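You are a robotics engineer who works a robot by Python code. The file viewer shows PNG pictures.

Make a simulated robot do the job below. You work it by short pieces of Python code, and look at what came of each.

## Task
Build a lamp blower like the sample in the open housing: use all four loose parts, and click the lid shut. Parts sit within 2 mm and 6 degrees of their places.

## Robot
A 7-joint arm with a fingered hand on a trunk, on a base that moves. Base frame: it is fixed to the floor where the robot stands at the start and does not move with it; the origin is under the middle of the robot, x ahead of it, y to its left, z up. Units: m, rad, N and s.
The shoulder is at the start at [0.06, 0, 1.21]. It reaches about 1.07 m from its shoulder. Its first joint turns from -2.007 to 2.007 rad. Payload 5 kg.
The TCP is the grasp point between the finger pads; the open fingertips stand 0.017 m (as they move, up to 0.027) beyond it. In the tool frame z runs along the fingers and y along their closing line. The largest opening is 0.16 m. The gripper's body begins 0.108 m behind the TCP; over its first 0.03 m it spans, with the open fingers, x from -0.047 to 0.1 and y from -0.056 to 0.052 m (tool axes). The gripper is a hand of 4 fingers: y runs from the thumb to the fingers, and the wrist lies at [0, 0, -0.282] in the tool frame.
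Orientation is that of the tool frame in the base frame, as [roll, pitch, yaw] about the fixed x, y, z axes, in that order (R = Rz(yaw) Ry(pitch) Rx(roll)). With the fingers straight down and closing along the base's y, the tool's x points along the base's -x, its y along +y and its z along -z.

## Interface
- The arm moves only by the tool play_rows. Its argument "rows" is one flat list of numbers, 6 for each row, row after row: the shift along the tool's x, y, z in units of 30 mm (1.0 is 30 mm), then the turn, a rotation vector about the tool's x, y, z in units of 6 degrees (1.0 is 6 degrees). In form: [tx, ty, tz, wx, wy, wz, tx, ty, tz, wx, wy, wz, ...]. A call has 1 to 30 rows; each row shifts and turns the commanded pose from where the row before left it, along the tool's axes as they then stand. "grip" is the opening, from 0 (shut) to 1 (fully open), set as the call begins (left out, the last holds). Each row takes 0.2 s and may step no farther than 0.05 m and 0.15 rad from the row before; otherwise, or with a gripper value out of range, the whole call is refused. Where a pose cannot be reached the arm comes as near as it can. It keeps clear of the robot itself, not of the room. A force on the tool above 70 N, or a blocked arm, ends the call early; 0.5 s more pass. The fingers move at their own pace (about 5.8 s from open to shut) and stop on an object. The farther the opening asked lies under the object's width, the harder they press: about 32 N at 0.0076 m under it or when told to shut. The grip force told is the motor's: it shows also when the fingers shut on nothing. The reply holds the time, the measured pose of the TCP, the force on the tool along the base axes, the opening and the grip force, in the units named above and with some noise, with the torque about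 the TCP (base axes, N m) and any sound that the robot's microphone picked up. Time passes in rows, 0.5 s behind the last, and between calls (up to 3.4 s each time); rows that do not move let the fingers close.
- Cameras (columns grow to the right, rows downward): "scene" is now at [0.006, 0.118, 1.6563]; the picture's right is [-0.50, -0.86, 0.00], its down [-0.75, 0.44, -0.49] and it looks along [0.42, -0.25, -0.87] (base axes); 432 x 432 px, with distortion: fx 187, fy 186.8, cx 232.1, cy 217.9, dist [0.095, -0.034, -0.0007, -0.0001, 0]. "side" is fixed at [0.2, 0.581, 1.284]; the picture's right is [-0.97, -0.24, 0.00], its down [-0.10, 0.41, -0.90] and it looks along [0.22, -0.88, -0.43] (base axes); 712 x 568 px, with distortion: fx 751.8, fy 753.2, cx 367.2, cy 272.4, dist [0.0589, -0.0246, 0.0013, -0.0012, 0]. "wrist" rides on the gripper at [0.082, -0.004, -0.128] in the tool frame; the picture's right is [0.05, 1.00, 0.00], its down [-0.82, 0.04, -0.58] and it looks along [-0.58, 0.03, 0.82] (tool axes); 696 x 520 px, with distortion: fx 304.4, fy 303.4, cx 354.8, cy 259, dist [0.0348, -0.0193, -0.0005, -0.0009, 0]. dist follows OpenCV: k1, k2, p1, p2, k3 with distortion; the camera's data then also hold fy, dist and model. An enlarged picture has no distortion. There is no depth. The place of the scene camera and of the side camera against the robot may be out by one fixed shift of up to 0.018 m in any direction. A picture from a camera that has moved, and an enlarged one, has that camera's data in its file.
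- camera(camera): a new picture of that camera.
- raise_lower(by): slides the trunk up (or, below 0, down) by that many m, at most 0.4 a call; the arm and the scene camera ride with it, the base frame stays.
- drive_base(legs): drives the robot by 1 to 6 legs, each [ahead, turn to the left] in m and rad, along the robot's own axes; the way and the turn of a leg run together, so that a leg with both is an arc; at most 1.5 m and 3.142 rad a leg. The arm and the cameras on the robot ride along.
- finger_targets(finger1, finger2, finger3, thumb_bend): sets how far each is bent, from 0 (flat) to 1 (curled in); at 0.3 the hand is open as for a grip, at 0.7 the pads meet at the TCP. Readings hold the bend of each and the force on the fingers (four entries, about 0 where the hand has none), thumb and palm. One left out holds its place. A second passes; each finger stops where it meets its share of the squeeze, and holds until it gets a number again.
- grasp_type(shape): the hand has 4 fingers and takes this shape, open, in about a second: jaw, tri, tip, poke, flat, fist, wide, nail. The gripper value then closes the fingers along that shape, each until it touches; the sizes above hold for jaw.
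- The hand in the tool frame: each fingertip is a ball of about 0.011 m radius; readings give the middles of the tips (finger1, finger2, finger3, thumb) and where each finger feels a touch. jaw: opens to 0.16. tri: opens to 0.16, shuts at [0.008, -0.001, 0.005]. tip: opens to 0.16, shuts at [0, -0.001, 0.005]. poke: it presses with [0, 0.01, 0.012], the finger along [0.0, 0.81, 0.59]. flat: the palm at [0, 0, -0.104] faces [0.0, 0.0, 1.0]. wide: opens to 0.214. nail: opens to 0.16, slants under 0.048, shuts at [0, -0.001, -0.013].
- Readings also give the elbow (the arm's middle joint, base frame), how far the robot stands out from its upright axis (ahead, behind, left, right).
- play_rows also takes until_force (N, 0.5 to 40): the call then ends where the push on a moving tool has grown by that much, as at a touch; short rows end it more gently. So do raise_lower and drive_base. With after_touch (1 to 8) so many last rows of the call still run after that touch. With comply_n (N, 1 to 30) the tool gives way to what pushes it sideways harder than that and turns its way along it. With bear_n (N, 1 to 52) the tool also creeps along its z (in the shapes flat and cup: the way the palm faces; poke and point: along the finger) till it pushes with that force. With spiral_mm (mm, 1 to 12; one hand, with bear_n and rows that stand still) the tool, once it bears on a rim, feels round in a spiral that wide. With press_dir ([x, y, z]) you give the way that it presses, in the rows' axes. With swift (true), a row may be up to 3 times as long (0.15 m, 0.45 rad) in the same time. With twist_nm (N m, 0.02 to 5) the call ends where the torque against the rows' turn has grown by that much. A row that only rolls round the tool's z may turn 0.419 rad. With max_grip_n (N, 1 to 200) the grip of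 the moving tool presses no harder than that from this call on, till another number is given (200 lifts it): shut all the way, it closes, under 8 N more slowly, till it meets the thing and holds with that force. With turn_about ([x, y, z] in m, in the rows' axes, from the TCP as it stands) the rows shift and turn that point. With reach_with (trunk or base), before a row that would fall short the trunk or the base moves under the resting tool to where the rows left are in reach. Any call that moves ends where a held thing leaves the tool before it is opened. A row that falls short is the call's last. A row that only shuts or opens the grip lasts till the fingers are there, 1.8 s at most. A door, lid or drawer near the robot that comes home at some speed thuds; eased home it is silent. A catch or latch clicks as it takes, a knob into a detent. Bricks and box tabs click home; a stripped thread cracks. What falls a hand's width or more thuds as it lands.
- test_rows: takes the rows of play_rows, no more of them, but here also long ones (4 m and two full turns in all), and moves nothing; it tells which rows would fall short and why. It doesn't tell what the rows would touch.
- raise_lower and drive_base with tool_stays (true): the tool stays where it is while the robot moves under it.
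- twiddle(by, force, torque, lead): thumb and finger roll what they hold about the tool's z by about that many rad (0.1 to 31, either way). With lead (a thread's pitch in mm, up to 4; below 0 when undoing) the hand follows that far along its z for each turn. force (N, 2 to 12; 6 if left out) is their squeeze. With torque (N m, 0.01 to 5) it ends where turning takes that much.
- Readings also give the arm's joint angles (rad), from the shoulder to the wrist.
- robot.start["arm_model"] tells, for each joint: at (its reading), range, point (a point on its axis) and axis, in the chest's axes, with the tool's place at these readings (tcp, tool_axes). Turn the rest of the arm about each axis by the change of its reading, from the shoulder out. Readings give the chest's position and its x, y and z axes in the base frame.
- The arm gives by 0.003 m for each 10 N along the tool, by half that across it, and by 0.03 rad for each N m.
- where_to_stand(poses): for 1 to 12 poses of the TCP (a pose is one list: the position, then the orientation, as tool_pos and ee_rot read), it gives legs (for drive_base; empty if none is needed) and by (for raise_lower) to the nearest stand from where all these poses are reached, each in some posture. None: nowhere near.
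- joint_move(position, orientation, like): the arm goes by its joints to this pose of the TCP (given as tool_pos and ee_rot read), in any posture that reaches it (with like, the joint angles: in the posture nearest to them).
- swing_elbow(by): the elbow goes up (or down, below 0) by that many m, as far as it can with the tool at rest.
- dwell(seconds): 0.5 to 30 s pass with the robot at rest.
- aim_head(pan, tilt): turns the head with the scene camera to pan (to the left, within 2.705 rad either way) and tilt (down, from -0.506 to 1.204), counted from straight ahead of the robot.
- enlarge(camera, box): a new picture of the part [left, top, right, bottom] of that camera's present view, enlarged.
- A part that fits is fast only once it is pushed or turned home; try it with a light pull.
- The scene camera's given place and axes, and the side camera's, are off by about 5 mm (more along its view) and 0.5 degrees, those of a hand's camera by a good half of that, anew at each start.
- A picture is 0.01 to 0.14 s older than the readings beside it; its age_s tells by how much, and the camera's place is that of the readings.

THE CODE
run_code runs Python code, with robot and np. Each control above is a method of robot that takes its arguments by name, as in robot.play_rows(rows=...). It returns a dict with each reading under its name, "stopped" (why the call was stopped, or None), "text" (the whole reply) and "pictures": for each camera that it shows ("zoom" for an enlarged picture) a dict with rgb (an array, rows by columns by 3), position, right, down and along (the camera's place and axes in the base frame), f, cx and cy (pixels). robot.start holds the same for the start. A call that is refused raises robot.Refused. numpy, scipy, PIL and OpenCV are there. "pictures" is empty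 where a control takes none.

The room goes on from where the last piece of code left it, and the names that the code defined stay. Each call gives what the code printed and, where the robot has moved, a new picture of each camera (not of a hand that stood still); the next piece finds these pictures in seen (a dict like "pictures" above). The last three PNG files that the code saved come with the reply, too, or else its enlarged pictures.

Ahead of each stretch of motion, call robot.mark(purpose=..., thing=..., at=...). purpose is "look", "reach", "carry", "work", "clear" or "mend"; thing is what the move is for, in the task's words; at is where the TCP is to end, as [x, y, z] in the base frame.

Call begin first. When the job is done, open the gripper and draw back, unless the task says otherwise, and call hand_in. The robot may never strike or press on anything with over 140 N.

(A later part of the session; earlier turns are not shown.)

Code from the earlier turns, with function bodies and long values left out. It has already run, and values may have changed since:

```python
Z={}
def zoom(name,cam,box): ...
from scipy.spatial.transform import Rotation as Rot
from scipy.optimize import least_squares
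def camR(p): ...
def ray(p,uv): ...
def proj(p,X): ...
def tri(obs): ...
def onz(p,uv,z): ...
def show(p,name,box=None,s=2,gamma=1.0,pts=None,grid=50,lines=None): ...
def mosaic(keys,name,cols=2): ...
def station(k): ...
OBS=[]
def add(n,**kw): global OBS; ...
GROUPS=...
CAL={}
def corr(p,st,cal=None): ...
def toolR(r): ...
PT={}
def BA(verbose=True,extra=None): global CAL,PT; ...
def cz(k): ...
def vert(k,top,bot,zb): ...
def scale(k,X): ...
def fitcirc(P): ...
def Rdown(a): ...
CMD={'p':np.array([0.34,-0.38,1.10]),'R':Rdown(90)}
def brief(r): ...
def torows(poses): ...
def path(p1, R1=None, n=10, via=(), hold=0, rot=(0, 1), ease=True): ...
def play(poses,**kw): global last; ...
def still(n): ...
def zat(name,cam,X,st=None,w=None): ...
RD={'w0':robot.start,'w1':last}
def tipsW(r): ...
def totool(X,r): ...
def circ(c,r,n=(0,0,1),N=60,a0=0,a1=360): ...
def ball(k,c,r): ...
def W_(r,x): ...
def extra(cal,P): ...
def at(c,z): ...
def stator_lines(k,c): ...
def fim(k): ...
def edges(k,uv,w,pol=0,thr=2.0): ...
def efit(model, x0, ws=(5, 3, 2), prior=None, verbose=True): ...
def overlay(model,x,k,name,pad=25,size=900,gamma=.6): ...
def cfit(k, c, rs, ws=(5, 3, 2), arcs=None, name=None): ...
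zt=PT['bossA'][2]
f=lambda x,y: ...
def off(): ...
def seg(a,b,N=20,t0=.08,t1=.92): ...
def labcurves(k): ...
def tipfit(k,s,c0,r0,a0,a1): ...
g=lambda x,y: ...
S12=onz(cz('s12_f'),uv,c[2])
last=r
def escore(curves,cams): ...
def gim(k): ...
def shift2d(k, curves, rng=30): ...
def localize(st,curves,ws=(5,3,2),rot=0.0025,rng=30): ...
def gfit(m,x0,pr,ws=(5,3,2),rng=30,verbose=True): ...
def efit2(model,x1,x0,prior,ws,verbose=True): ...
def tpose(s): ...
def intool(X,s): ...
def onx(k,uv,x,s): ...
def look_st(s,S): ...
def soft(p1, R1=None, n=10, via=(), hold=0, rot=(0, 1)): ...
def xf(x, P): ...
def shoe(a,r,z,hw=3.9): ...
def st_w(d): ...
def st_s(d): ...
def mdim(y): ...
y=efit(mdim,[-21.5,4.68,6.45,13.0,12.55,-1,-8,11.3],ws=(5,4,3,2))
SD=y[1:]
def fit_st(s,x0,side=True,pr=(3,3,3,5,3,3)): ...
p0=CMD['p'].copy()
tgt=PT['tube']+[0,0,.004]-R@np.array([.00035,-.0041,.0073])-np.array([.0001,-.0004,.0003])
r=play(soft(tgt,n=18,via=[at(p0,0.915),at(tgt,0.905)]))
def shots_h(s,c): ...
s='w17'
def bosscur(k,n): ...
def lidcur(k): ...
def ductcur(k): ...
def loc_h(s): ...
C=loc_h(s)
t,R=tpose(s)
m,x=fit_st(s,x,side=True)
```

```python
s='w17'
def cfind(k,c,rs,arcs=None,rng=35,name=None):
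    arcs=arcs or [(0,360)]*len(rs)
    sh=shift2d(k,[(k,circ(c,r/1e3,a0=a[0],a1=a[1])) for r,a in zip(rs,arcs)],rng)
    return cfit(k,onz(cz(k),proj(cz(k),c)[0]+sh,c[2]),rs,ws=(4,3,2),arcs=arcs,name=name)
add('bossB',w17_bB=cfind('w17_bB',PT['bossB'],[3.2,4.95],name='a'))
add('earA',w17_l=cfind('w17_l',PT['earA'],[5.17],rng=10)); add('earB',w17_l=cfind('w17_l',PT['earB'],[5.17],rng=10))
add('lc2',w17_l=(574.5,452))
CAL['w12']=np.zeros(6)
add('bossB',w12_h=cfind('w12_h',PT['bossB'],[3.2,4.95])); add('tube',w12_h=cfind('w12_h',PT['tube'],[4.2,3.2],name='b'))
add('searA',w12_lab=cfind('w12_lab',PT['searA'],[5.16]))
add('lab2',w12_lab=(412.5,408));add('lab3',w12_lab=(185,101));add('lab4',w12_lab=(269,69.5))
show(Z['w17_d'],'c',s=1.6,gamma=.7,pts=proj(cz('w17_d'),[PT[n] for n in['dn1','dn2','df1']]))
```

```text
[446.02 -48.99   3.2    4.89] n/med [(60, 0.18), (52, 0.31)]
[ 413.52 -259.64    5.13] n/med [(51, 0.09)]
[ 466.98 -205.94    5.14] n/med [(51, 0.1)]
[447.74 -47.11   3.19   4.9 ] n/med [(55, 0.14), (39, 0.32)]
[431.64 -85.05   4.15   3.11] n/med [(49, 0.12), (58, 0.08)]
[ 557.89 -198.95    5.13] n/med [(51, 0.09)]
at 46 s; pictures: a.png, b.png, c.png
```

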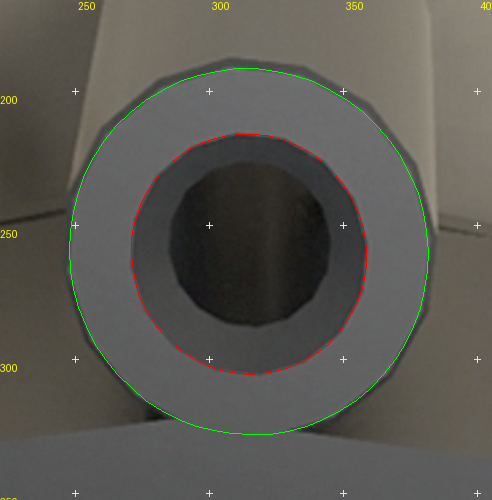

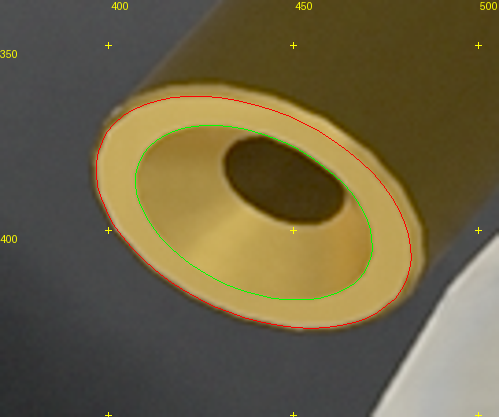

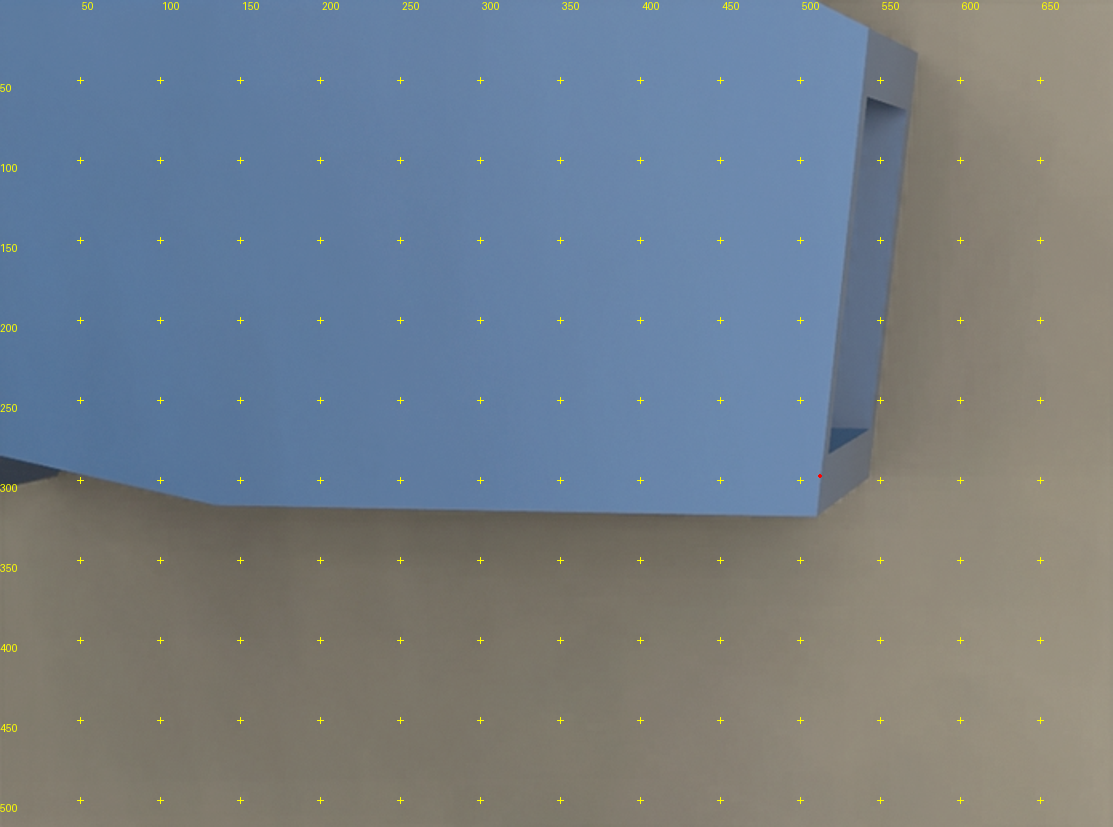

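```python
add('dn1',w17_d=(510.5,322.3)); add('dn2',w17_d=(542.8,16.8))
OBS=[o for o in OBS if o[1]!='w2_st']
WS=[.0006]*3+[.002]*3
def BA(verbose=True,extra=None,only=None):
    global CAL,PT
    names=sorted(set(o[0] for o in OBS)); sts=sorted(set(station(o[1]) for o in OBS))
    blocks=[('he',[.003]*3+[.005]*3),('f_side',[.003]),('f_scene',[.003]),('f_w',[.003])]+[(s,[.012]*3+[.009]*3 if s in('side','scene') else WS) for s in sts]
    sig=np.concatenate([b[1] for b in blocks]); nc=len(sig)
    X0=[PT[n] if n in PT else tri([(corr(Z[k],station(k)),uv) for m,k,uv in OBS if m==n])[0] for n in names]
    x0=np.r_[np.concatenate([CAL.get(b[0],np.zeros(len(b[1]))) for b in blocks]),np.ravel(X0)]
    bypic={}
    for n,k,uv in OBS: bypic.setdefault(k,[]).append((names.index(n),uv))
    def unpack(x):
        cal={};i=0
        for b,s in blocks: cal[b]=x[i:i+len(s)]; i+=len(s)
        return cal,x[nc:].reshape(-1,3)
    def res(x):
        cal,X=unpack(x); out=[x[:nc]/sig]
        for k,l in bypic.items():
            out.append(((proj(corr(Z[k],station(k),cal),X[[a for a,b in l]])-np.array([b for a,b in l]))/(1.2 if k[0]=='c' else .6)).ravel())
        for g in GROUPS:
            z=X[[names.index(n) for n in g if n in names],2]
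            if len(z)>1: out.append((z-z.mean())/.00015)
        if extra: out.append(extra(cal,dict(zip(names,X))))
        return np.concatenate(out)
    s=least_squares(res,x0,x_scale=.001,loss='soft_l1',f_scale=2)
    cal,X=unpack(s.x); CAL.update(cal); PT=dict(zip(names,X))
    if verbose:
        for k,v in cal.items(): print(k,(v*1000).round(2))
        for i,n in enumerate(names):
            if only is None or n in only: print(n,(PT[n]*1e3).round(2),' '.join('%s:%s'%(k,(proj(cz(k),PT[n])[0]-uv).round(1)) for m,k,uv in OBS if m==n))
FIX=[('s1_f','w1',[0,.0300,.0064],(287,227),3),('s1_f','w1',[0,-.0323,.0043],(463,338),3),
('s_f','w0',[0,.090,.0068],(319,461),3),('s_f','w0',[0.03,.090,.0068],(474,467),3),
('w1_t','w1',[0,-.0323,.0043],(356,226),6),('w1_f','w1',[0,.0300,.0064],(339,230),6)]
def extra(cal,P):
    return np.concatenate([(proj(corr(Z[k],station(k),cal),np.array(RD[s]['tool_pos'])+cal[s][:3]+Rot.from_rotvec(cal[s][3:]).as_matrix()@toolR(RD[s])@np.array(X))[0]-uv)/sg for k,s,X,uv,sg in FIX])
BA(True,extra)
s='w17'; t,R=tpose(s); m,x=fit_st(s,list((t+R@[.0003,-.0043,-.004])*1e3)+[-20,0,0],side=False)
print('bottom - tube',(xf(x,[0,0,-.0113])-PT['tube'])*1e3)
m,x=fit_st(s,x,side=True)
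print('bottom - tube',(xf(x,[0,0,-.0113])-PT['tube'])*1e3)
for k,n in [(s+'_st','a'),('s17_f','b')]:
    show(Z[k],n,box=[170,20,520,440] if k[0]=='w' else [250,220,450,430],s=2.2 if k[0]=='w' else 4,gamma=.45,lines=[proj(cz(k),c[1]) for c in m(x) if c[0]==k]+[proj(cz(k),circ(PT['tube']-[0,0,z],.0043)) for z in(0,.015)])
```

```text
he [ 0.9   2.28 -3.3  -5.45  0.52  0.19]
f_side [-2.81]
f_scene [-0.67]
f_w [2.97]
scene [-8.62  3.65 11.01 -2.8   4.19 -0.43]
side [ 0.54 -3.31 11.23  3.67 -4.01  3.64]
w0 [-0.28 -0.15 -0.05 -0.29  0.48  0.64]
w1 [-0.3   0.39 -0.5   0.39 -0.4  -1.22]
w12 [-0.43 -0.14  0.27  0.01 -0.23  0.98]
w17 [ 1.71 -0.08  0.2  -1.91  0.05 -0.12]
bossA [ 391.99 -101.39  849.57] c_a:[ 1.4 -1.2] s_h:[0.3 0.2] w0b_h:[0.1 0.5]
bossB [446.08 -47.4  849.6 ] c_a:[0.5 0.2] s_h:[ 0.5 -0.1] w1_h:[ 0.1 -0.1] w17_bB:[ 0.1 -0.2] w12_h:[-0.1  0.1]
df1 [406.96  -1.64 847.27] s_d:[-0.2  0. ] w_d:[-0.1 -0.4]
df2 [423.03  24.62 847.19] s_d:[0.1 0.1] w_d:[-0.   0.1]
dn1 [443.94 -15.93 847.22] s_d:[ 0.2 -0.4] w1_d:[0.4 0. ] w17_d:[-0.2 -0.3]
dn2 [452.26  -2.34 847.01] s_d:[-1.   0.2] w1_d:[-0.5  0. ] w17_d:[0.1 0.3]
earA [ 412.5  -259.71  835.87] c_a:[0.2 0.3] s_l:[-0.1  0.2] w_l:[ 0.1 -0.3] w1_l:[ 0.4 -0.1] w17_l:[-0.2  0.2]
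earB [ 466.62 -205.62  835.82] c_a:[ 0.  -0.2] s_l:[0.3 0.3] w_l:[ 0.2 -0.2] w17_l:[0.4 0.2]
imp [435.95 108.89 851.48] s_i:[-0.1 -0. ] c_b:[0.5 1.1]
lab1 [ 548.25 -235.92  826.15] s_s:[0.4 0.3] w_s:[-0.1  0.2] c_a:[-1.2 -0.3] w1_lab:[ 0.1 -0.1]
lab2 [ 536.41 -237.55  826.18] s_s:[-0.3  0.3] w_s:[-0.1 -0.7] c_a:[-0.2 -1.2] w1_lab:[0.1 0. ] w12_lab:[0. 0.]
lab3 [ 527.4  -168.31  826.17] s_s:[-1.   0.2] w_s:[-0.3 -0.6] c_a:[ 1.1 -0. ] w1_lab:[-0.1  0.4] w12_lab:[ 0.  -0.2]
lab4 [ 539.19 -166.91  826.06] s_s:[-0.5 -0.3] w_s:[-0.9  0.4] c_a:[0.4 1.6] w1_lab:[-0.2 -0.2] w12_lab:[-0.4  0.1]
lc1 [ 493.89 -290.42  835.77] s_l:[-0.1 -0.5] w_l:[-0.1 -0. ] c_a:[-0.8  0.4] w1_l:[-0.2 -0.3]
lc2 [ 463.48 -294.43  835.79] s_l:[-0.9 -0.2] w_l:[-0.3 -0.4] c_a:[ 0.1 -1.2] w1_l:[-0.4  0.3] w17_l:[-0.1 -0.2]
m1 [ 394.38 -351.43  825.95] s_m1:[ 0.9 -0.2] w_m1:[0.2 0.8] c_a:[-0.3  0.4]
m2 [ 670.51 -314.93  825.96] s_m2:[-0.1 -0.5] w_m2:[ 0.3 -0.1] c_a:[ 0.7 -0.2]
m3 [605.94 178.48 826.03] s_m3:[-0.  -0.1] w_m3:[ 0.1 -0.1]
m4 [330.08 142.82 826.04] s_m4:[ 0.1 -0. ] c_b:[-2.1 -0.5]
sd1 [ 635.64 -264.69  849.68] s_s:[-0.2 -0.1] w_s:[-0.  -0.2]
sd2 [ 619.9  -266.92  849.66] s_s:[0.4 0.3] w_s:[-0.   0.6]
searA [ 557.55 -200.31  851.79] s_s:[0.4 0.7] w_s:[ 0.5 -0.1] w1_lab:[0.2 0.1] w12_lab:[0.2 0.1]
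searB [ 611.8  -146.35  851.79] s_s:[0.2 0.2] w_s:[-0.   0.3]
stator [562.39 -92.45 837.24] c_a:[-0.4  0.7] s_s:[ 0.2 -0. ] s_st:[ 0.1 -0.2] w1_st:[ 0.1 -0.1]
tube [430.15 -85.63 843.57] c_a:[-0.2  0.3] s_h:[ 0.5 -0.1] w0b_h:[0.3 0.4] w12_h:[ 0.2 -0.1]
[432.   -86.61 859.64 -19.85  -0.9   -0.74] n/med [(30, 0.47), (60, 0.37), (10, 3.23), (11, 0.07), (13, 0.12), (14, 0.09), (14, 0.13), (14, 0.29), (14, 0.54)]
w17 top in tool [-0.386  -4.9442 -4.6451] bottom [-0.4841 -4.742   6.6527]
bottom - tube [ 1.9969 -1.1577  4.7758]
[432.05 -86.48 859.88 -19.75  -0.72  -0.92] n/med [(30, 0.38), (58, 0.36), (36, 0.33), (11, 0.31), (14, 0.31), (14, 0.07), (14, 0.19), (14, 0.23), (14, 0.43), (30, 0.73), (28, 0.19), (13, 0.19), (9, 0.29)]
w17 top in tool [-0.2429 -4.9534 -4.8796] bottom [-0.2942 -4.7319  6.4181]
bottom - tube [ 2.0801 -0.9865  5.0102]
at 46 s; pictures: a.png, b.png
```

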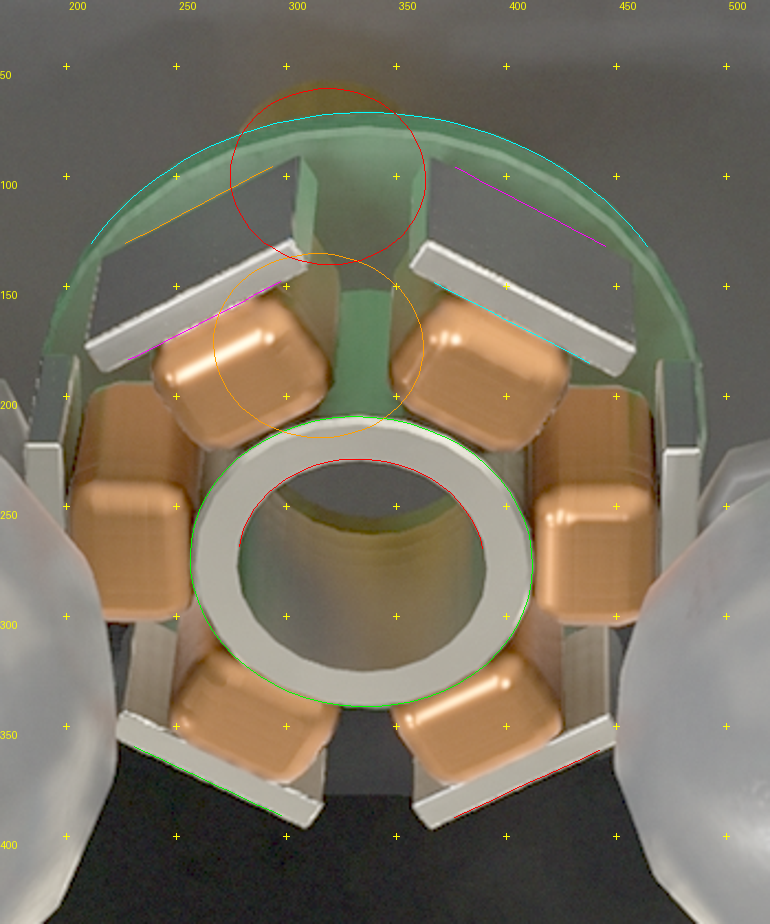

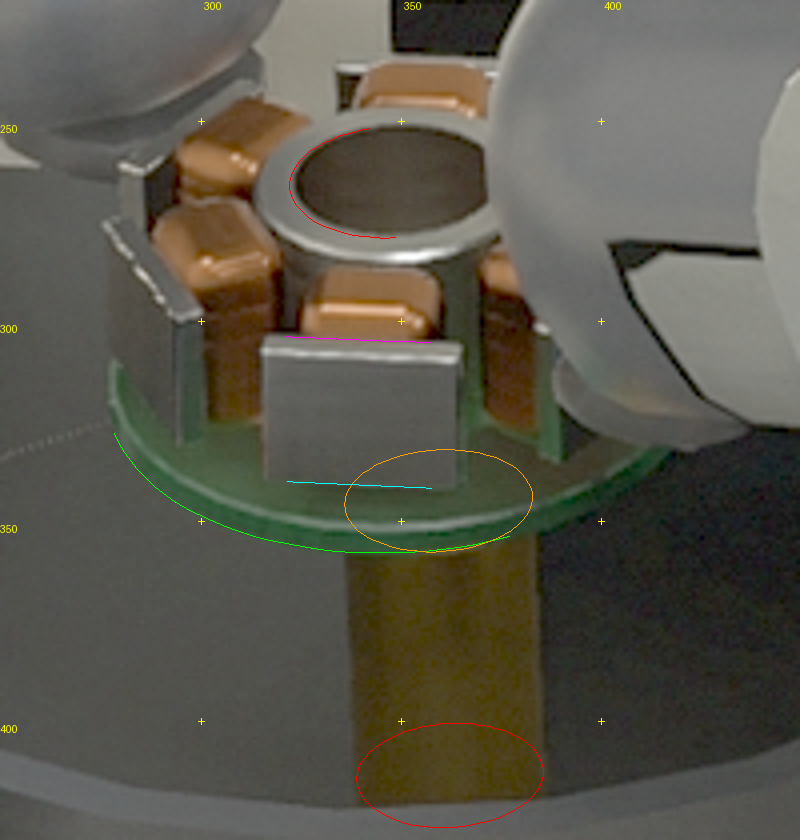

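```python
zm=0.8261; zt=0.8496
PX={}
PX['dk1']=onz(cz('w17_d'),(134,315.3),PT['dn1'][2]); print(PX)
def ductcur(k): return [(k,seg(PT['dn1'],PT['dn2'],t1=.7)),(k,seg(PT['dn1'],PX['dk1']))]
def hshots(s):
    RD[s]=last
    zat(s+'_bB','wrist',PT['bossB'],s); zat(s+'_l','wrist',(PT['earA']+PT['earB'])/2,s); zat(s+'_d','wrist',PT['dn1'],s)
    localize(s,bosscur(s+'_bB','bossB')+lidcur(s+'_l')+ductcur(s+'_d'),rng=40); print('tcp',tpose(s)[0],'cmd',CMD['p'])
def meas_st(s):
    hshots(s); t,R=tpose(s); c=t+R@[-.0003,-.0049,-.0047]
    zat(s+'_st','wrist',c,s); zat('s'+s[1:]+'_f','side',c)
    m,x=fit_st(s,list(c*1e3)+[-19.8,-.7,-.8])
    d=xf(x,[0,0,-.0113])-PT['tube']; print('bottom - tube',d*1e3); mosaic([s+'_st','s'+s[1:]+'_f'],'a'); return d
r=play(soft(CMD['p']+np.array([-.0019,.001,-.0033]),n=5))
d=meas_st('w18')
```

```text
{'dk1': array([ 0.4213, -0.0073,  0.8472])}
t 47.3 stopped None pos [0.4308, -0.0862, 0.8516] az -22.85 z [-0.0002  0.0012 -1.    ] F [0.5, 0.8, 1.0] T [0.02, 0.01, -0.03] gap 0.0173 ff 5.1 [0.1, 3.9, 0.0, 0.0, 3.9, 0.1]
[ 0.79 -0.51 -1.13 -2.56 -0.24 -0.04] n/med [(60, 0.32), (51, 0.42), (58, 0.14), (58, 0.14), (20, 0.09), (18, 0.18)]
tcp [ 0.4316 -0.0867  0.8505] cmd [ 0.4324 -0.0867  0.8517]
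[429.29 -85.1  856.19 -19.82  -0.66  -0.96] n/med [(30, 0.42), (58, 0.4), (36, 0.39), (5, 0.41), (14, 0.14), (14, 0.06), (14, 0.34), (14, 0.28), (14, 0.46), (30, 0.63), (29, 0.25), (3, 0.6), (14, 0.09)]
w18 top in tool [ 0.5907 -2.7433 -5.7243] bottom [ 0.5588 -2.5246  5.5735]
bottom - tube [-0.6679  0.4051  1.3253]
at 47 s; pictures: scene, wrist, side, a.png
```

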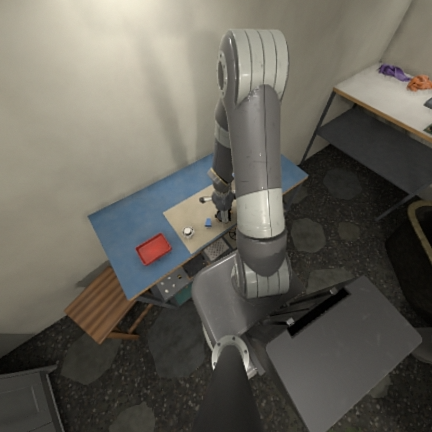

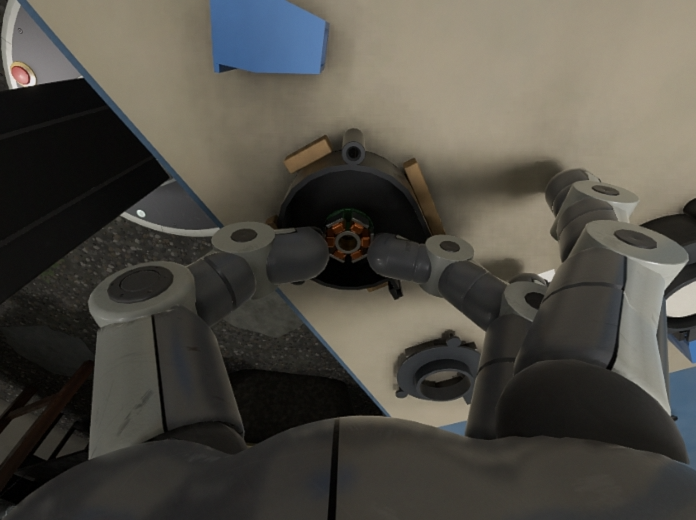

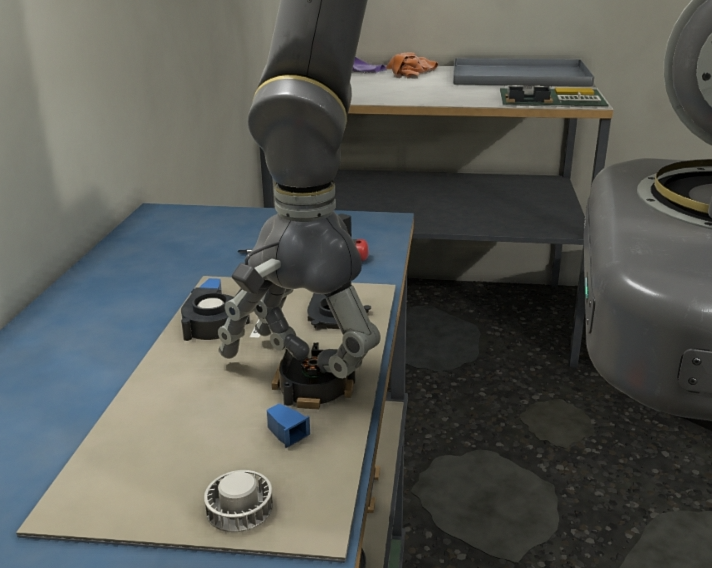

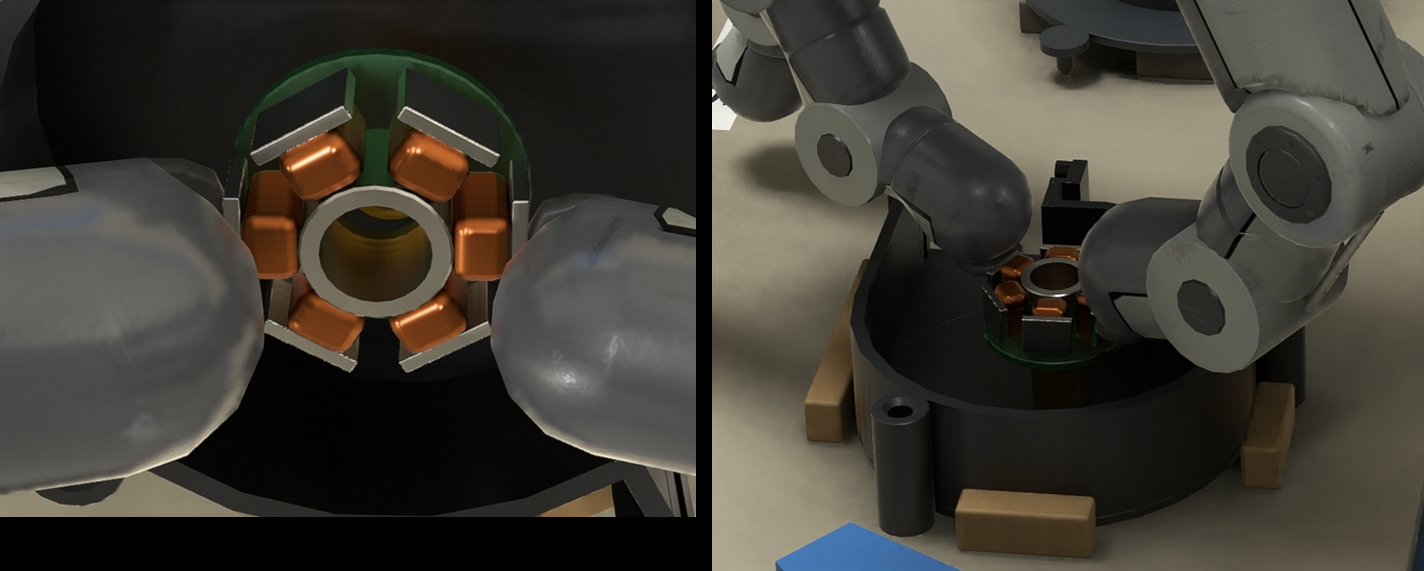

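```python
PIC={}
for k in Z:
    if k[0]=='w' and station(k) not in PIC: PIC[station(k)]=k
A=[];B=[]
for s,k in PIC.items():
    p=Z[k]; r=RD[s]; a=totool(p['position'],r)*1e3; Rr=toolR(r).T@camR(p); A.append(a);B.append(Rr)
    print(s,a.round(2),(Rot.from_matrix(B[0].T@Rr).as_rotvec()*1e3).round(1),(CAL.get(s,np.zeros(6))*1e3).round(2))
CT=np.mean(A,0)/1e3; CR=Rot.from_matrix(np.array(B)).mean().as_matrix(); print(CT)
def rawpose(p): R=camR(p)@CR.T; return p['position']-R@CT,R
for s,k in PIC.items():
    t,R=rawpose(Z[k]); print(s,(t*1e3).round(1),RD[s]['tool_pos'],R[:,2])
```

```text
w0 [  83.19   -4.41 -126.8 ] [0. 0. 0.] [-0.28 -0.15 -0.05 -0.29  0.48  0.64]
w1 [  82.11   -4.2  -127.16] [-1.8 -2.3 -0.6] [-0.3   0.39 -0.5   0.39 -0.4  -1.22]
w2 [  81.18   -5.45 -128.51] [-0.3  1.5  2.4] [ 0.8   0.01 -0.56 -0.44  1.76  0.07]
w3 [  83.06   -5.1  -127.78] [-1.8 -2.4  0. ] [0. 0. 0. 0. 0. 0.]
w4 [  82.1    -5.61 -129.87] [ 0.3 -1.8 -2.2] [ 0.17 -1.92 -0.6  -0.35  0.07  1.31]
w5 [  81.17   -5.18 -128.17] [-0.3 -1.4 -1.7] [ 0.93 -1.08 -0.04 -0.18 -0.34  1.58]
w6 [  81.63   -4.89 -127.37] [ 0.2 -1.9 -2.5] [ 0.68 -1.05 -0.02 -0.39 -0.41  3.16]
w7 [  82.96   -5.35 -127.58] [ 0.8 -2.2 -1.1] [0. 0. 0. 0. 0. 0.]
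w8 [  82.89   -5.86 -129.05] [ 1.5 -2.3 -0.6] [ 0.18 -1.41 -0.29 -2.43  0.59  0.54]
w9 [  81.28   -3.6  -128.82] [-3.3 -0.4  2.5] [-0.46 -0.64 -0.53 -0.17  1.8   1.28]
w10 [  81.82   -5.89 -127.2 ] [-1.8 -2.1  0.4] [-0.45 -1.07  0.65 -2.81 -0.08  0.88]
w11 [  81.86   -5.79 -127.3 ] [-1.9 -2.8  0. ] [ -1.33  -1.31  -2.59 -32.63   0.64  10.57]
w12 [  81.83   -5.09 -126.81] [-3.6 -3.1  1.2] [-0.43 -0.14  0.27  0.01 -0.23  0.98]
w13 [  81.74   -5.2  -128.22] [-2.9 -1.2 -0.8] [-0.68 -1.71  0.53 -0.76  0.58  0.16]
w14 [  80.98   -5.21 -127.32] [-2.3 -2.6  1. ] [-0.06  0.16  0.39 -0.88  0.71  2.73]
w15 [  81.82   -6.84 -127.62] [-0.2 -3.2 -1.2] [0. 0. 0. 0. 0. 0.]
w16 [  81.18   -5.82 -127.29] [ 1.7 -2.7 -1.7] [0. 0. 0. 0. 0. 0.]
w16b [  81.18   -5.82 -127.29] [ 1.7 -2.7 -1.7] [0. 0. 0. 0. 0. 0.]
w17 [  80.8    -6.4  -127.52] [-2.5 -3.6  0.3] [ 1.71 -0.08  0.2  -1.91  0.05 -0.12]
w18 [  81.59   -4.02 -128.42] [-1.8 -4.7  0.2] [ 0.79 -0.51 -1.13 -2.56 -0.24 -0.04]
[ 0.0818 -0.0053 -0.1278]
w0 [ 338.8 -378.9 1099.4] [0.3403, -0.3801, 1.1005] [-0.001   0.0012 -1.    ]
w1 [560.3 -95.8 889.9] [0.5593, -0.0954, 0.8905] [ 0.0013  0.0016 -1.    ]
w2 [563.8 -93.3 847.1] [0.5638, -0.0926, 0.8464] [ 0.0007  0.0029 -1.    ]
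w3 [564.6 -93.5 848.3] [0.5638, -0.0943, 0.8482] [ 0.005 -0.001 -1.   ]
w4 [563.1 -92.7 846.3] [0.5631, -0.0932, 0.8443] [-0.0027  0.0022 -1.    ]
w5 [563.5 -90.1 847.1] [0.5637, -0.0895, 0.8468] [-0.0026  0.0014 -1.    ]
w6 [563.3 -89.7 847.6] [0.563, -0.0894, 0.8481] [-0.0029  0.0023 -1.    ]
w7 [557.1 -89.1 870.7] [0.5564, -0.0903, 0.8711] [-0.0006  0.0013 -1.    ]
w8 [566.  -92.5 855.4] [0.566, -0.094, 0.8543] [-0.005   0.0036 -1.    ]
w9 [566.2 -92.3 845.8] [0.5647, -0.0908, 0.8446] [-0.0033  0.0011 -1.    ]
w10 [566.1 -95.  844.6] [0.5667, -0.0951, 0.8451] [-0.0052  0.0035 -1.    ]
w11 [565.9 -95.1 844.6] [0.5665, -0.0953, 0.845] [-0.006   0.0036 -1.    ]
w12 [563.3 -95.5 862.1] [0.5634, -0.0952, 0.8629] [-0.0044  0.0011 -1.    ]
w13 [565.8 -91.4 863.8] [0.5657, -0.091, 0.8632] [ 0.0031 -0.0034 -1.    ]
w14 [565.8 -93.1 832.9] [0.5662, -0.0922, 0.8333] [ 0.0031 -0.0028 -1.    ]
w15 [565.8 -92.2 832.4] [0.5674, -0.0929, 0.8327] [ 0.008  -0.0071 -0.9999]
w16 [565.1 -92.3 842.8] [0.5658, -0.0923, 0.8435] [ 0.0031 -0.0007 -1.    ]
w16b [565.1 -92.3 842.8] [0.5658, -0.0923, 0.8435] [ 0.0031 -0.0007 -1.    ]
w17 [433.3 -88.7 854.6] [0.435, -0.0881, 0.8548] [-0.0015 -0.     -1.    ]
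w18 [431.5 -86.9 852.3] [0.4308, -0.0862, 0.8516] [-0.0022  0.001  -1.    ]
at 47 s; pictures: none, as the robot has not moved
```

```python
def tpose(s):
    k=next(k for k in Z if k[0]=='w' and station(k)==s); t,R=rawpose(Z[k]); e=CAL.get(s,np.zeros(6)); return t+e[:3],Rot.from_rotvec(e[3:]).as_matrix()@R
R=CMD['R']; p1=CMD['p']+np.array([.00055,-.00035,0])
robot.mark(purpose='carry',thing='stator (loose part)',at=(p1-[0,0,.0063]).tolist())
r=play([(p1-[0,0,d],R) for d in [.0002,.0008,.0015,.0022,.003,.0038,.0046,.0054,.006,.0063]],until_force=2.5); print(r['bend'],r['fingertips'],r.get('touch'))
d=meas_st('w19')
```

```text
t: 48.8
t 48.8 stopped stopped in row 5: the force on the tool changed by as much as was asked; the commanded pose now lies on the row's line, as far along as the tool got pos [0.4326, -0.0867, 0.8505] az -22.85 z [-0.0002  0.0012 -1.    ] F [-0.9, -0.9, 0.6] T [0.02, 0.01, 0.0] gap 0.0173 ff 5.1 [0.1, 4.1, 0.1, 0.0, 4.4, 0.1]
[0.23, 0.72, 0.21, 0.55] [[0.0296, 0.0999, 0.0012], [0.0005, 0.0172, -0.0124], [-0.0305, 0.1018, 0.0008], [0.0002, -0.0236, -0.0136]] [None, [0.0021, 0.0107, -0.0037], None, [0.0008, -0.0141, -0.0028]]
[ 0.89 -2.03 -0.58 -1.7  -0.77 -0.85] n/med [(60, 0.3), (50, 0.48), (58, 0.12), (58, 0.15), (20, 0.08), (17, 0.21)]
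tcp [ 0.4338 -0.088   0.8501] cmd [ 0.4326 -0.0867  0.8505]
[430.81 -85.69 855.15 -19.84  -0.5   -0.88] n/med [(29, 0.39), (55, 0.44), (36, 0.25), (7, 0.33), (14, 0.24), (14, 0.11), (14, 0.27), (14, 0.25), (14, 0.67), (30, 0.54), (28, 0.26), (10, 0.5), (14, 0.15)]
w19 top in tool [ 0.9435 -3.6092 -5.0667] bottom [ 0.9455 -3.4033  6.2314]
bottom - tube [ 0.833  -0.1628  0.2823]
at 49 s; pictures: scene, wrist, side, a.png
```

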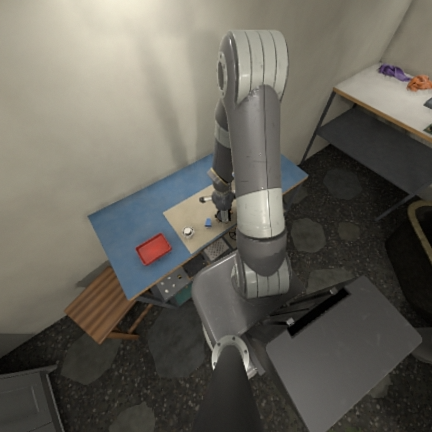

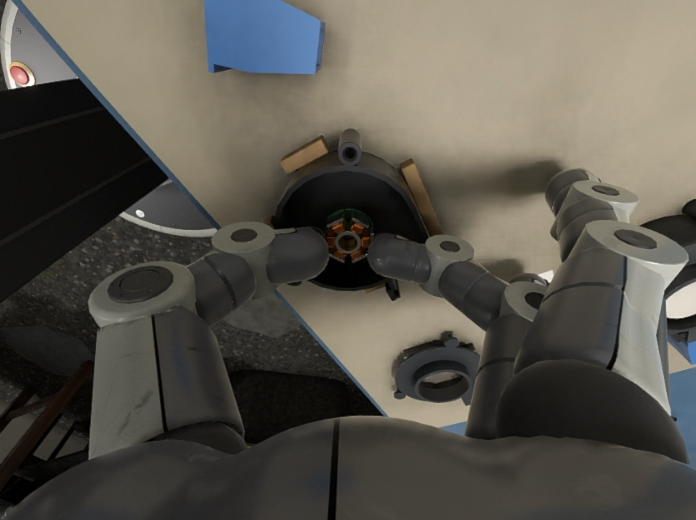

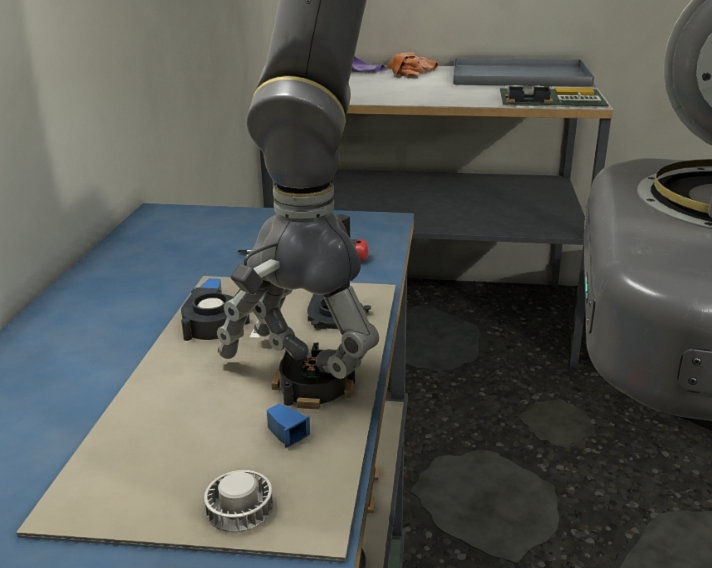

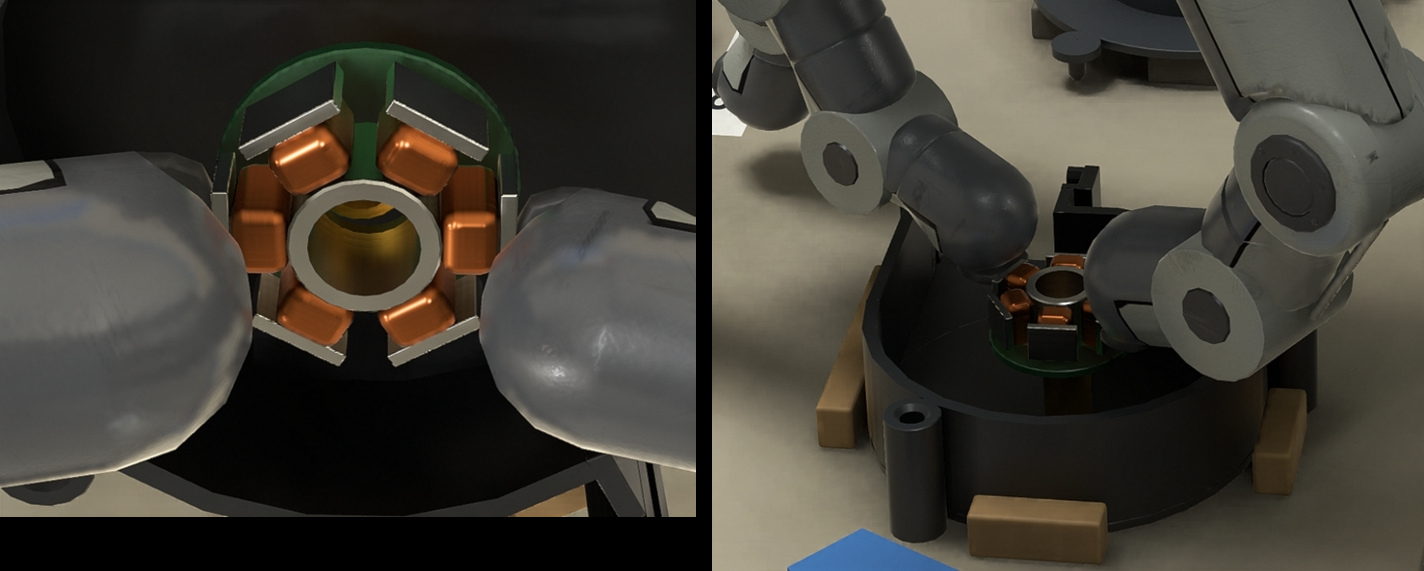

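```python
CMD['p']=at(p1,0.8505)
def play(poses,**kw):
    global last
    r=robot.play_rows(rows=torows(poses),**kw); last=r
    if r['stopped'] and "row's line" in r['stopped']:
        import re
        i=int(re.search(r'row (\d+)',r['stopped']).group(1))-1
        a=poses[i-1][0] if i else CMD['p']; b=poses[i][0]; d=(b-a)/(np.linalg.norm(b-a)+1e-12)
        CMD['p']=a+d*np.dot(np.array(r['tool_pos'])-a,d); CMD['R']=poses[i][1].copy()
    elif r['stopped'] or 'comply_n' in kw:
        CMD['p']=np.array(r['tool_pos']); CMD['R']=toolR(r)
    elif 'bear_n' in kw:
        CMD['p']=at(poses[-1][0],r['tool_pos'][2]); CMD['R']=poses[-1][1].copy()
    else: CMD['p'],CMD['R']=poses[-1][0].copy(),poses[-1][1].copy()
    brief(r)
    for l in r['text'].split('\n'):
        if any(w in l for w in['sound','click','heard','spiral','went']): print('>>',l)
    return r
R=CMD['R']; p1=CMD['p']+np.array([-.00075,.00015,0])
r=play([(p1-[0,0,d],R) for d in [-.0004,-.0001,.0002,.0006,.0011,.0017,.0024,.0031,.0038,.0045,.005]],until_force=2.5); print(r['bend'],r['fingertips'],r.get('touch'))
d=meas_st('w20')
```

```text
t 51.4 stopped None pos [0.4326, -0.0866, 0.8461] az -22.85 z [-0.0002  0.0012 -1.    ] F [0.3, 0.0, -0.2] T [0.01, 0.03, 0.04] gap 0.0173 ff 5.0 [0.0, 4.0, 0.0, 0.0, 4.0, 0.1]
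[0.23, 0.72, 0.21, 0.55] [[0.0296, 0.0999, 0.0012], [0.0005, 0.0172, -0.0124], [-0.0305, 0.1018, 0.0008], [0.0002, -0.0236, -0.0136]] [None, [0.0014, 0.0101, -0.003], None, [0.0008, -0.0143, -0.0023]]
[-0.55  0.23 -0.37 -1.79 -0.3  -1.04] n/med [(60, 0.35), (49, 0.45), (58, 0.09), (59, 0.16), (0, None), (18, 3.88)]
tcp [ 0.433  -0.088   0.8456] cmd [ 0.4322 -0.0869  0.8455]
[429.75 -85.89 850.72 -20.49  -1.15   0.76] n/med [(30, 0.42), (50, 0.59), (37, 0.39), (0, None), (0, None), (0, None), (0, None), (14, 1.05), (14, 0.7), (30, 0.88), (26, 0.46), (12, 0.36), (13, 1.01)]
w20 top in tool [ 0.6427 -3.7629 -5.1466] bottom [ 0.4003 -3.8015  6.1507]
bottom - tube [-0.5483 -0.487  -4.147 ]
at 51 s; pictures: scene, wrist, side, a.png
```

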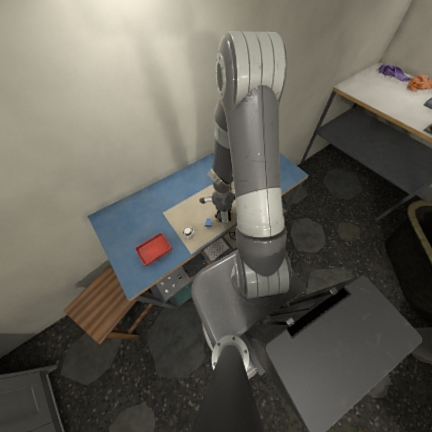

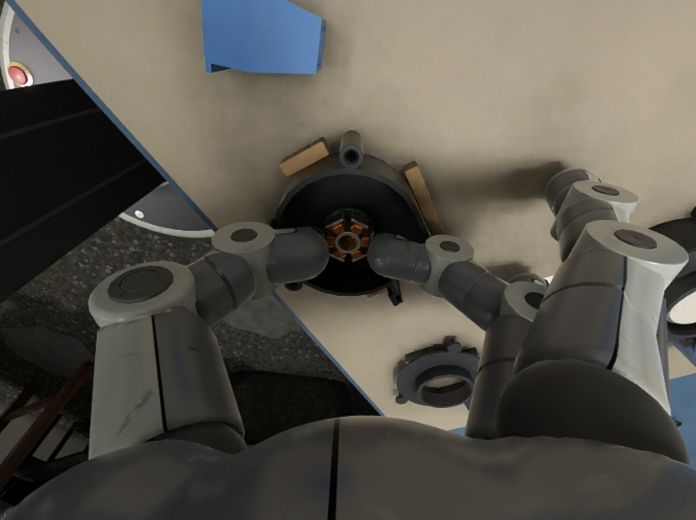

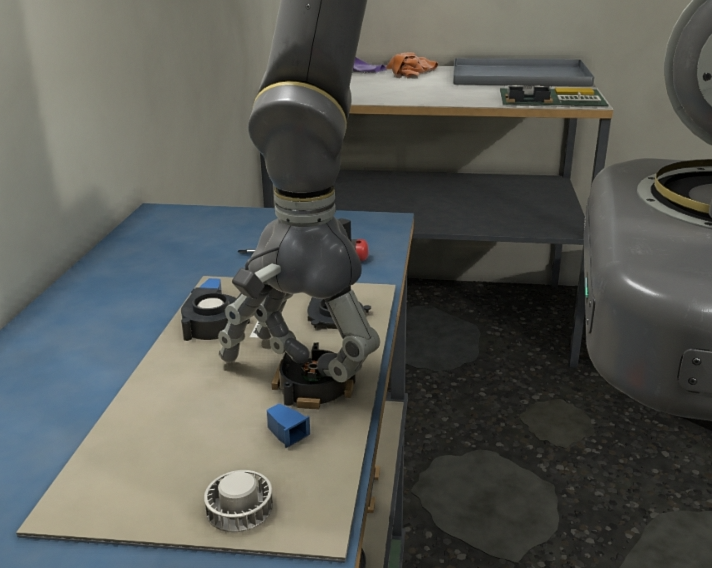

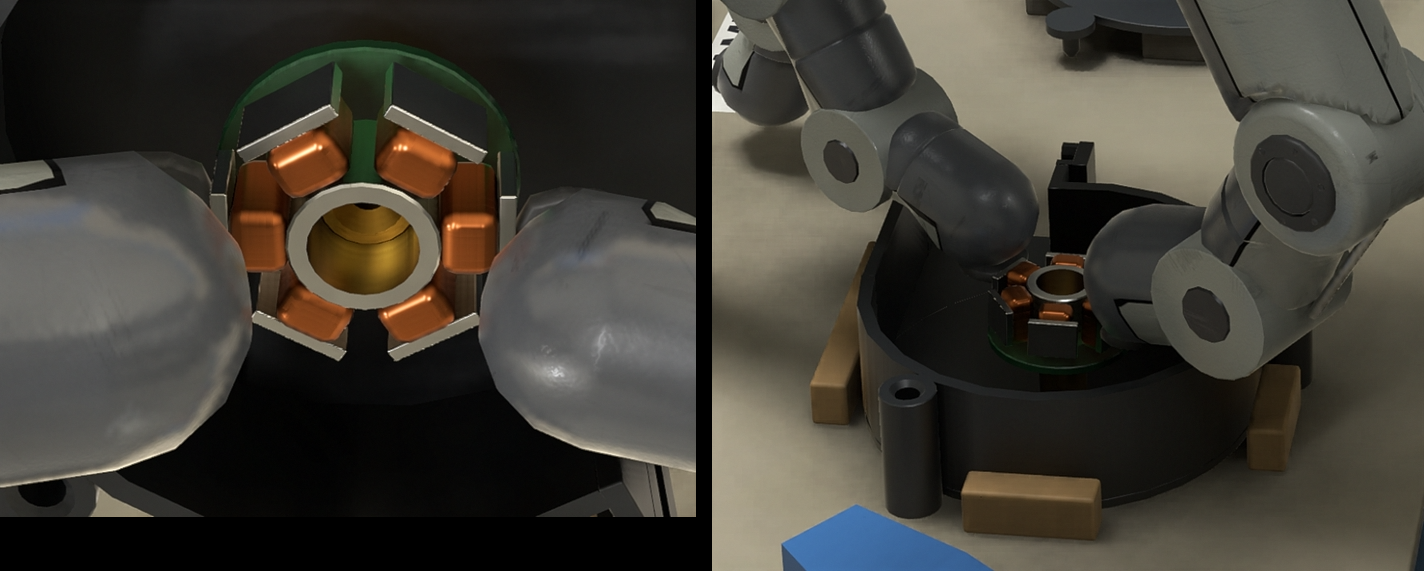

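```python
robot.mark(purpose='clear',thing='stator (loose part)',at=CMD['p'].tolist())
r=play(path(CMD['p']-[0,0,.0008],n=1,hold=4),grip=0.155); print(r['bend'],r['fingertips'],r.get('touch'))
s='w21'; hshots(s); c=at(PT['tube'],0.840)
zat(s+'_st','wrist',c,s); zat('s21_f','side',c); mosaic([s+'_st','s21_f'],'a')
```

```text
t 53.2 stopped None pos [0.4329, -0.0867, 0.8457] az -22.85 z [-0.002   0.0019 -1.    ] F [1.3, -0.7, 2.8] T [0.03, 0.12, 0.01] gap 0.0246 ff 0.1 [0.0, 0.1, 0.1, 0.0, 3.2, 0.0]
[0.23, 0.7, 0.21, 0.52] [[0.0296, 0.0999, 0.0012], [-0.0002, 0.021, -0.0118], [-0.03, 0.1024, 0.002], [-0.0001, -0.0282, -0.0135]] [None, None, None, [0.0001, -0.0382, -0.0032]]
[ 0.7  -1.78 -0.54 -2.    3.38 -4.87] n/med [(27, 1.0), (39, 0.71), (58, 0.15), (57, 0.77), (0, None), (16, 0.46)]
tcp [ 0.4339 -0.0887  0.8447] cmd [ 0.4322 -0.0869  0.8447]
at 53 s; pictures: scene, wrist, side, a.png
```

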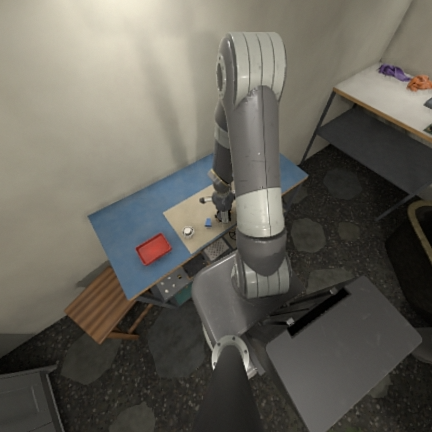

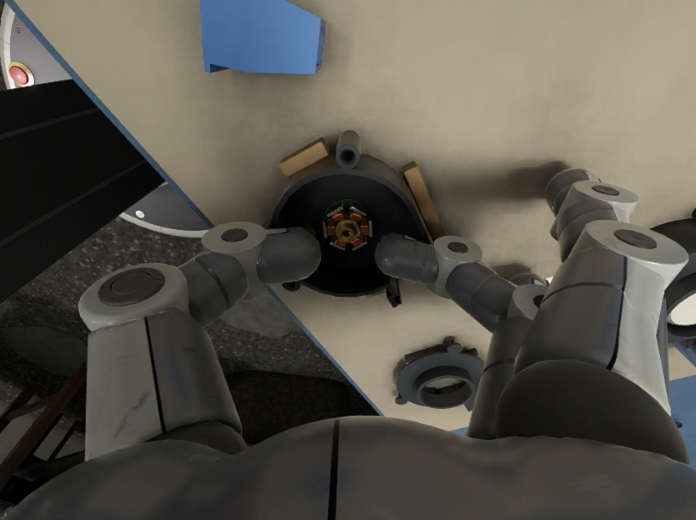

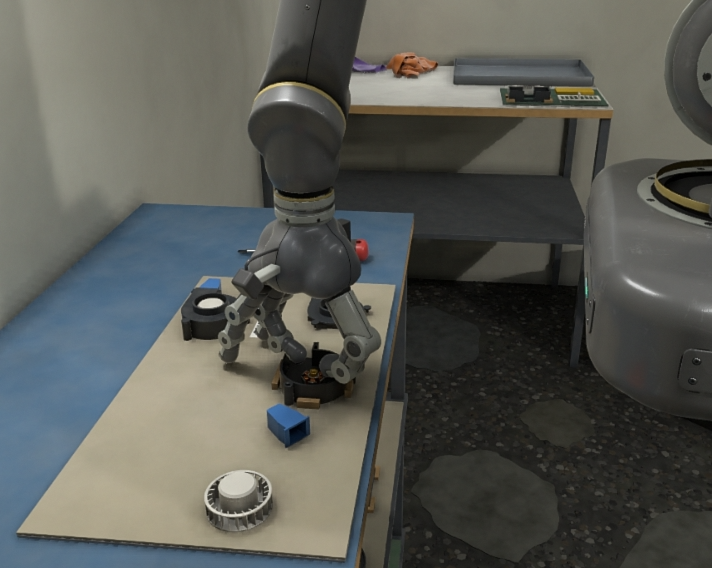

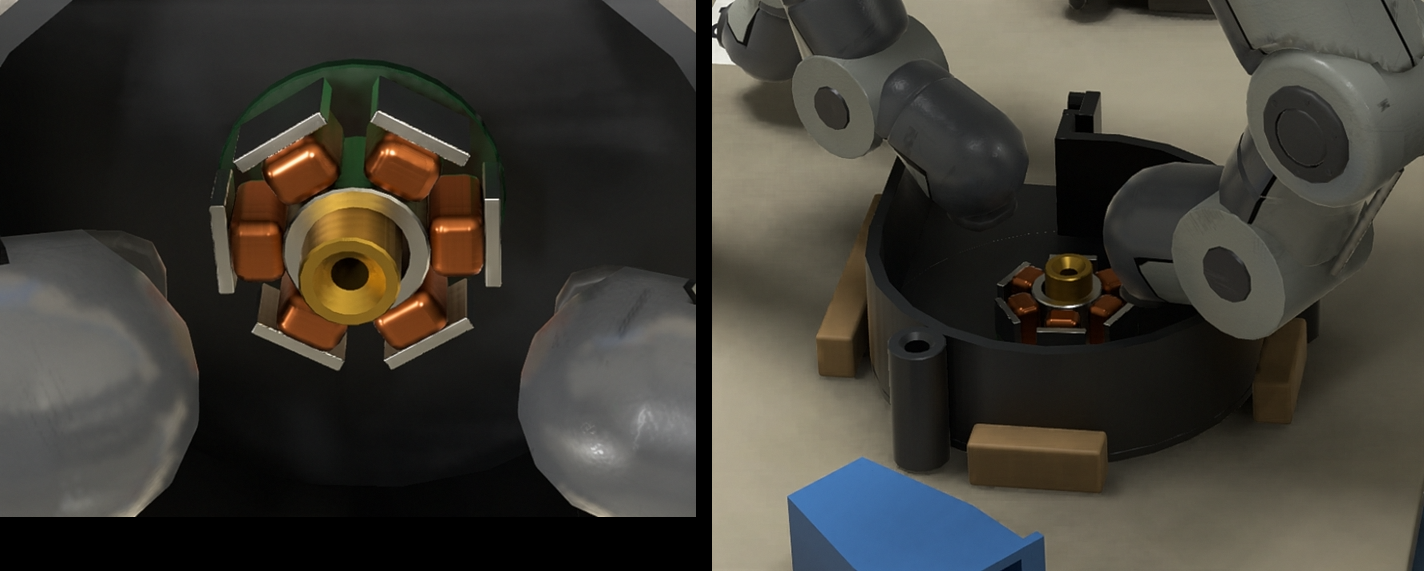

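```python
k='s21_f'
uvT=cfind(k,PT['tube'],[4.25,3.1],rng=12); T1=onz(cz(k),uvT,PT['tube'][2]); uvB=cfind(k,PT['bossB'],[5.1,3.1],rng=12); B1=onz(cz(k),uvB,zt); print(T1-PT['tube'],B1-PT['bossB'])
m=lambda x:[(k,circ([x[0]/1e3,T1[1],x[1]/1e3],.00655,a0=0,a1=220))]
x=gfit(m,[T1[0]*1e3,839.6],[1,2],rng=8); print('stator top over mat',x[1]-zm*1e3)
print('floor',vert('s_h',(333,153),(336,249),zm+.002), 'wall top',zt-zm)
# impeller
k='s_imp'
def mi(x):
    c=lambda h:[x[0]/1e3,x[1]/1e3,zm+h/1e3]
    return [(k,circ(c(x[2]),x[3]/1e3,a0=10,a1=230)),(k,circ(c(x[4]),x[5]/1e3,a0=20,a1=215)),(k,circ(c(x[6]),x[7]/1e3,a0=-150,a1=25)),(k,circ(c(0),x[7]/1e3,a0=40,a1=200))]
x=gfit(mi,[436,108.9,25.4,14.2,23.4,16.2,17.5,28.7],[2,2,2,1,2,1,2,1],ws=(10,6,4,2),rng=10); overlay(mi,x,k,'a'); IMP0=x
a=cfind('s_s',onz(cz('s_s'),(284,190),.855),[14.2],arcs=[(-170,20)],rng=5,name='b'); b=cfind('w_s',onz(cz('w_s'),(417,341),.855),[14.2],rng=5,name='c')
X,e=tri([(cz('s_s'),a),(cz('w_s'),b)]); print('sample hub top',X,e,X[2]-zm, X-PT['searA'], PT['tube']-PT['bossA'])
```

```text
[429.83 -86.34   4.35   3.16] n/med [(55, 0.57), (57, 0.11)]
[445.34 -47.69   5.25   3.19] n/med [(44, 0.57), (50, 0.45)]
[-0.0003 -0.0007  0.    ] [-0.0007 -0.0003  0.    ]
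[430.29 838.74] n/med [(60, 0.25)]
stator top over mat 12.64333167754205
floor (array([ 0.4428, -0.1181,  0.8281]), np.float64(0.021286850708855276)) wall top 0.023500000000000076
[435.8  109.1   25.86  14.42  23.86  16.34  15.78  28.85] n/med [(60, 0.08), (60, 0.09), (60, 0.08), (59, 0.14)]
[ 597.77 -187.97   14.55] n/med [(60, 0.07)]
[ 597.49 -183.62   14.54] n/med [(60, 0.1)]
sample hub top [ 0.5959 -0.1846  0.8569] [0.0001 0.0001] 0.03077674886283177 [0.0384 0.0157 0.0051] [ 0.0382  0.0158 -0.006 ]
at 53 s; pictures: a.png, b.png, c.png
```

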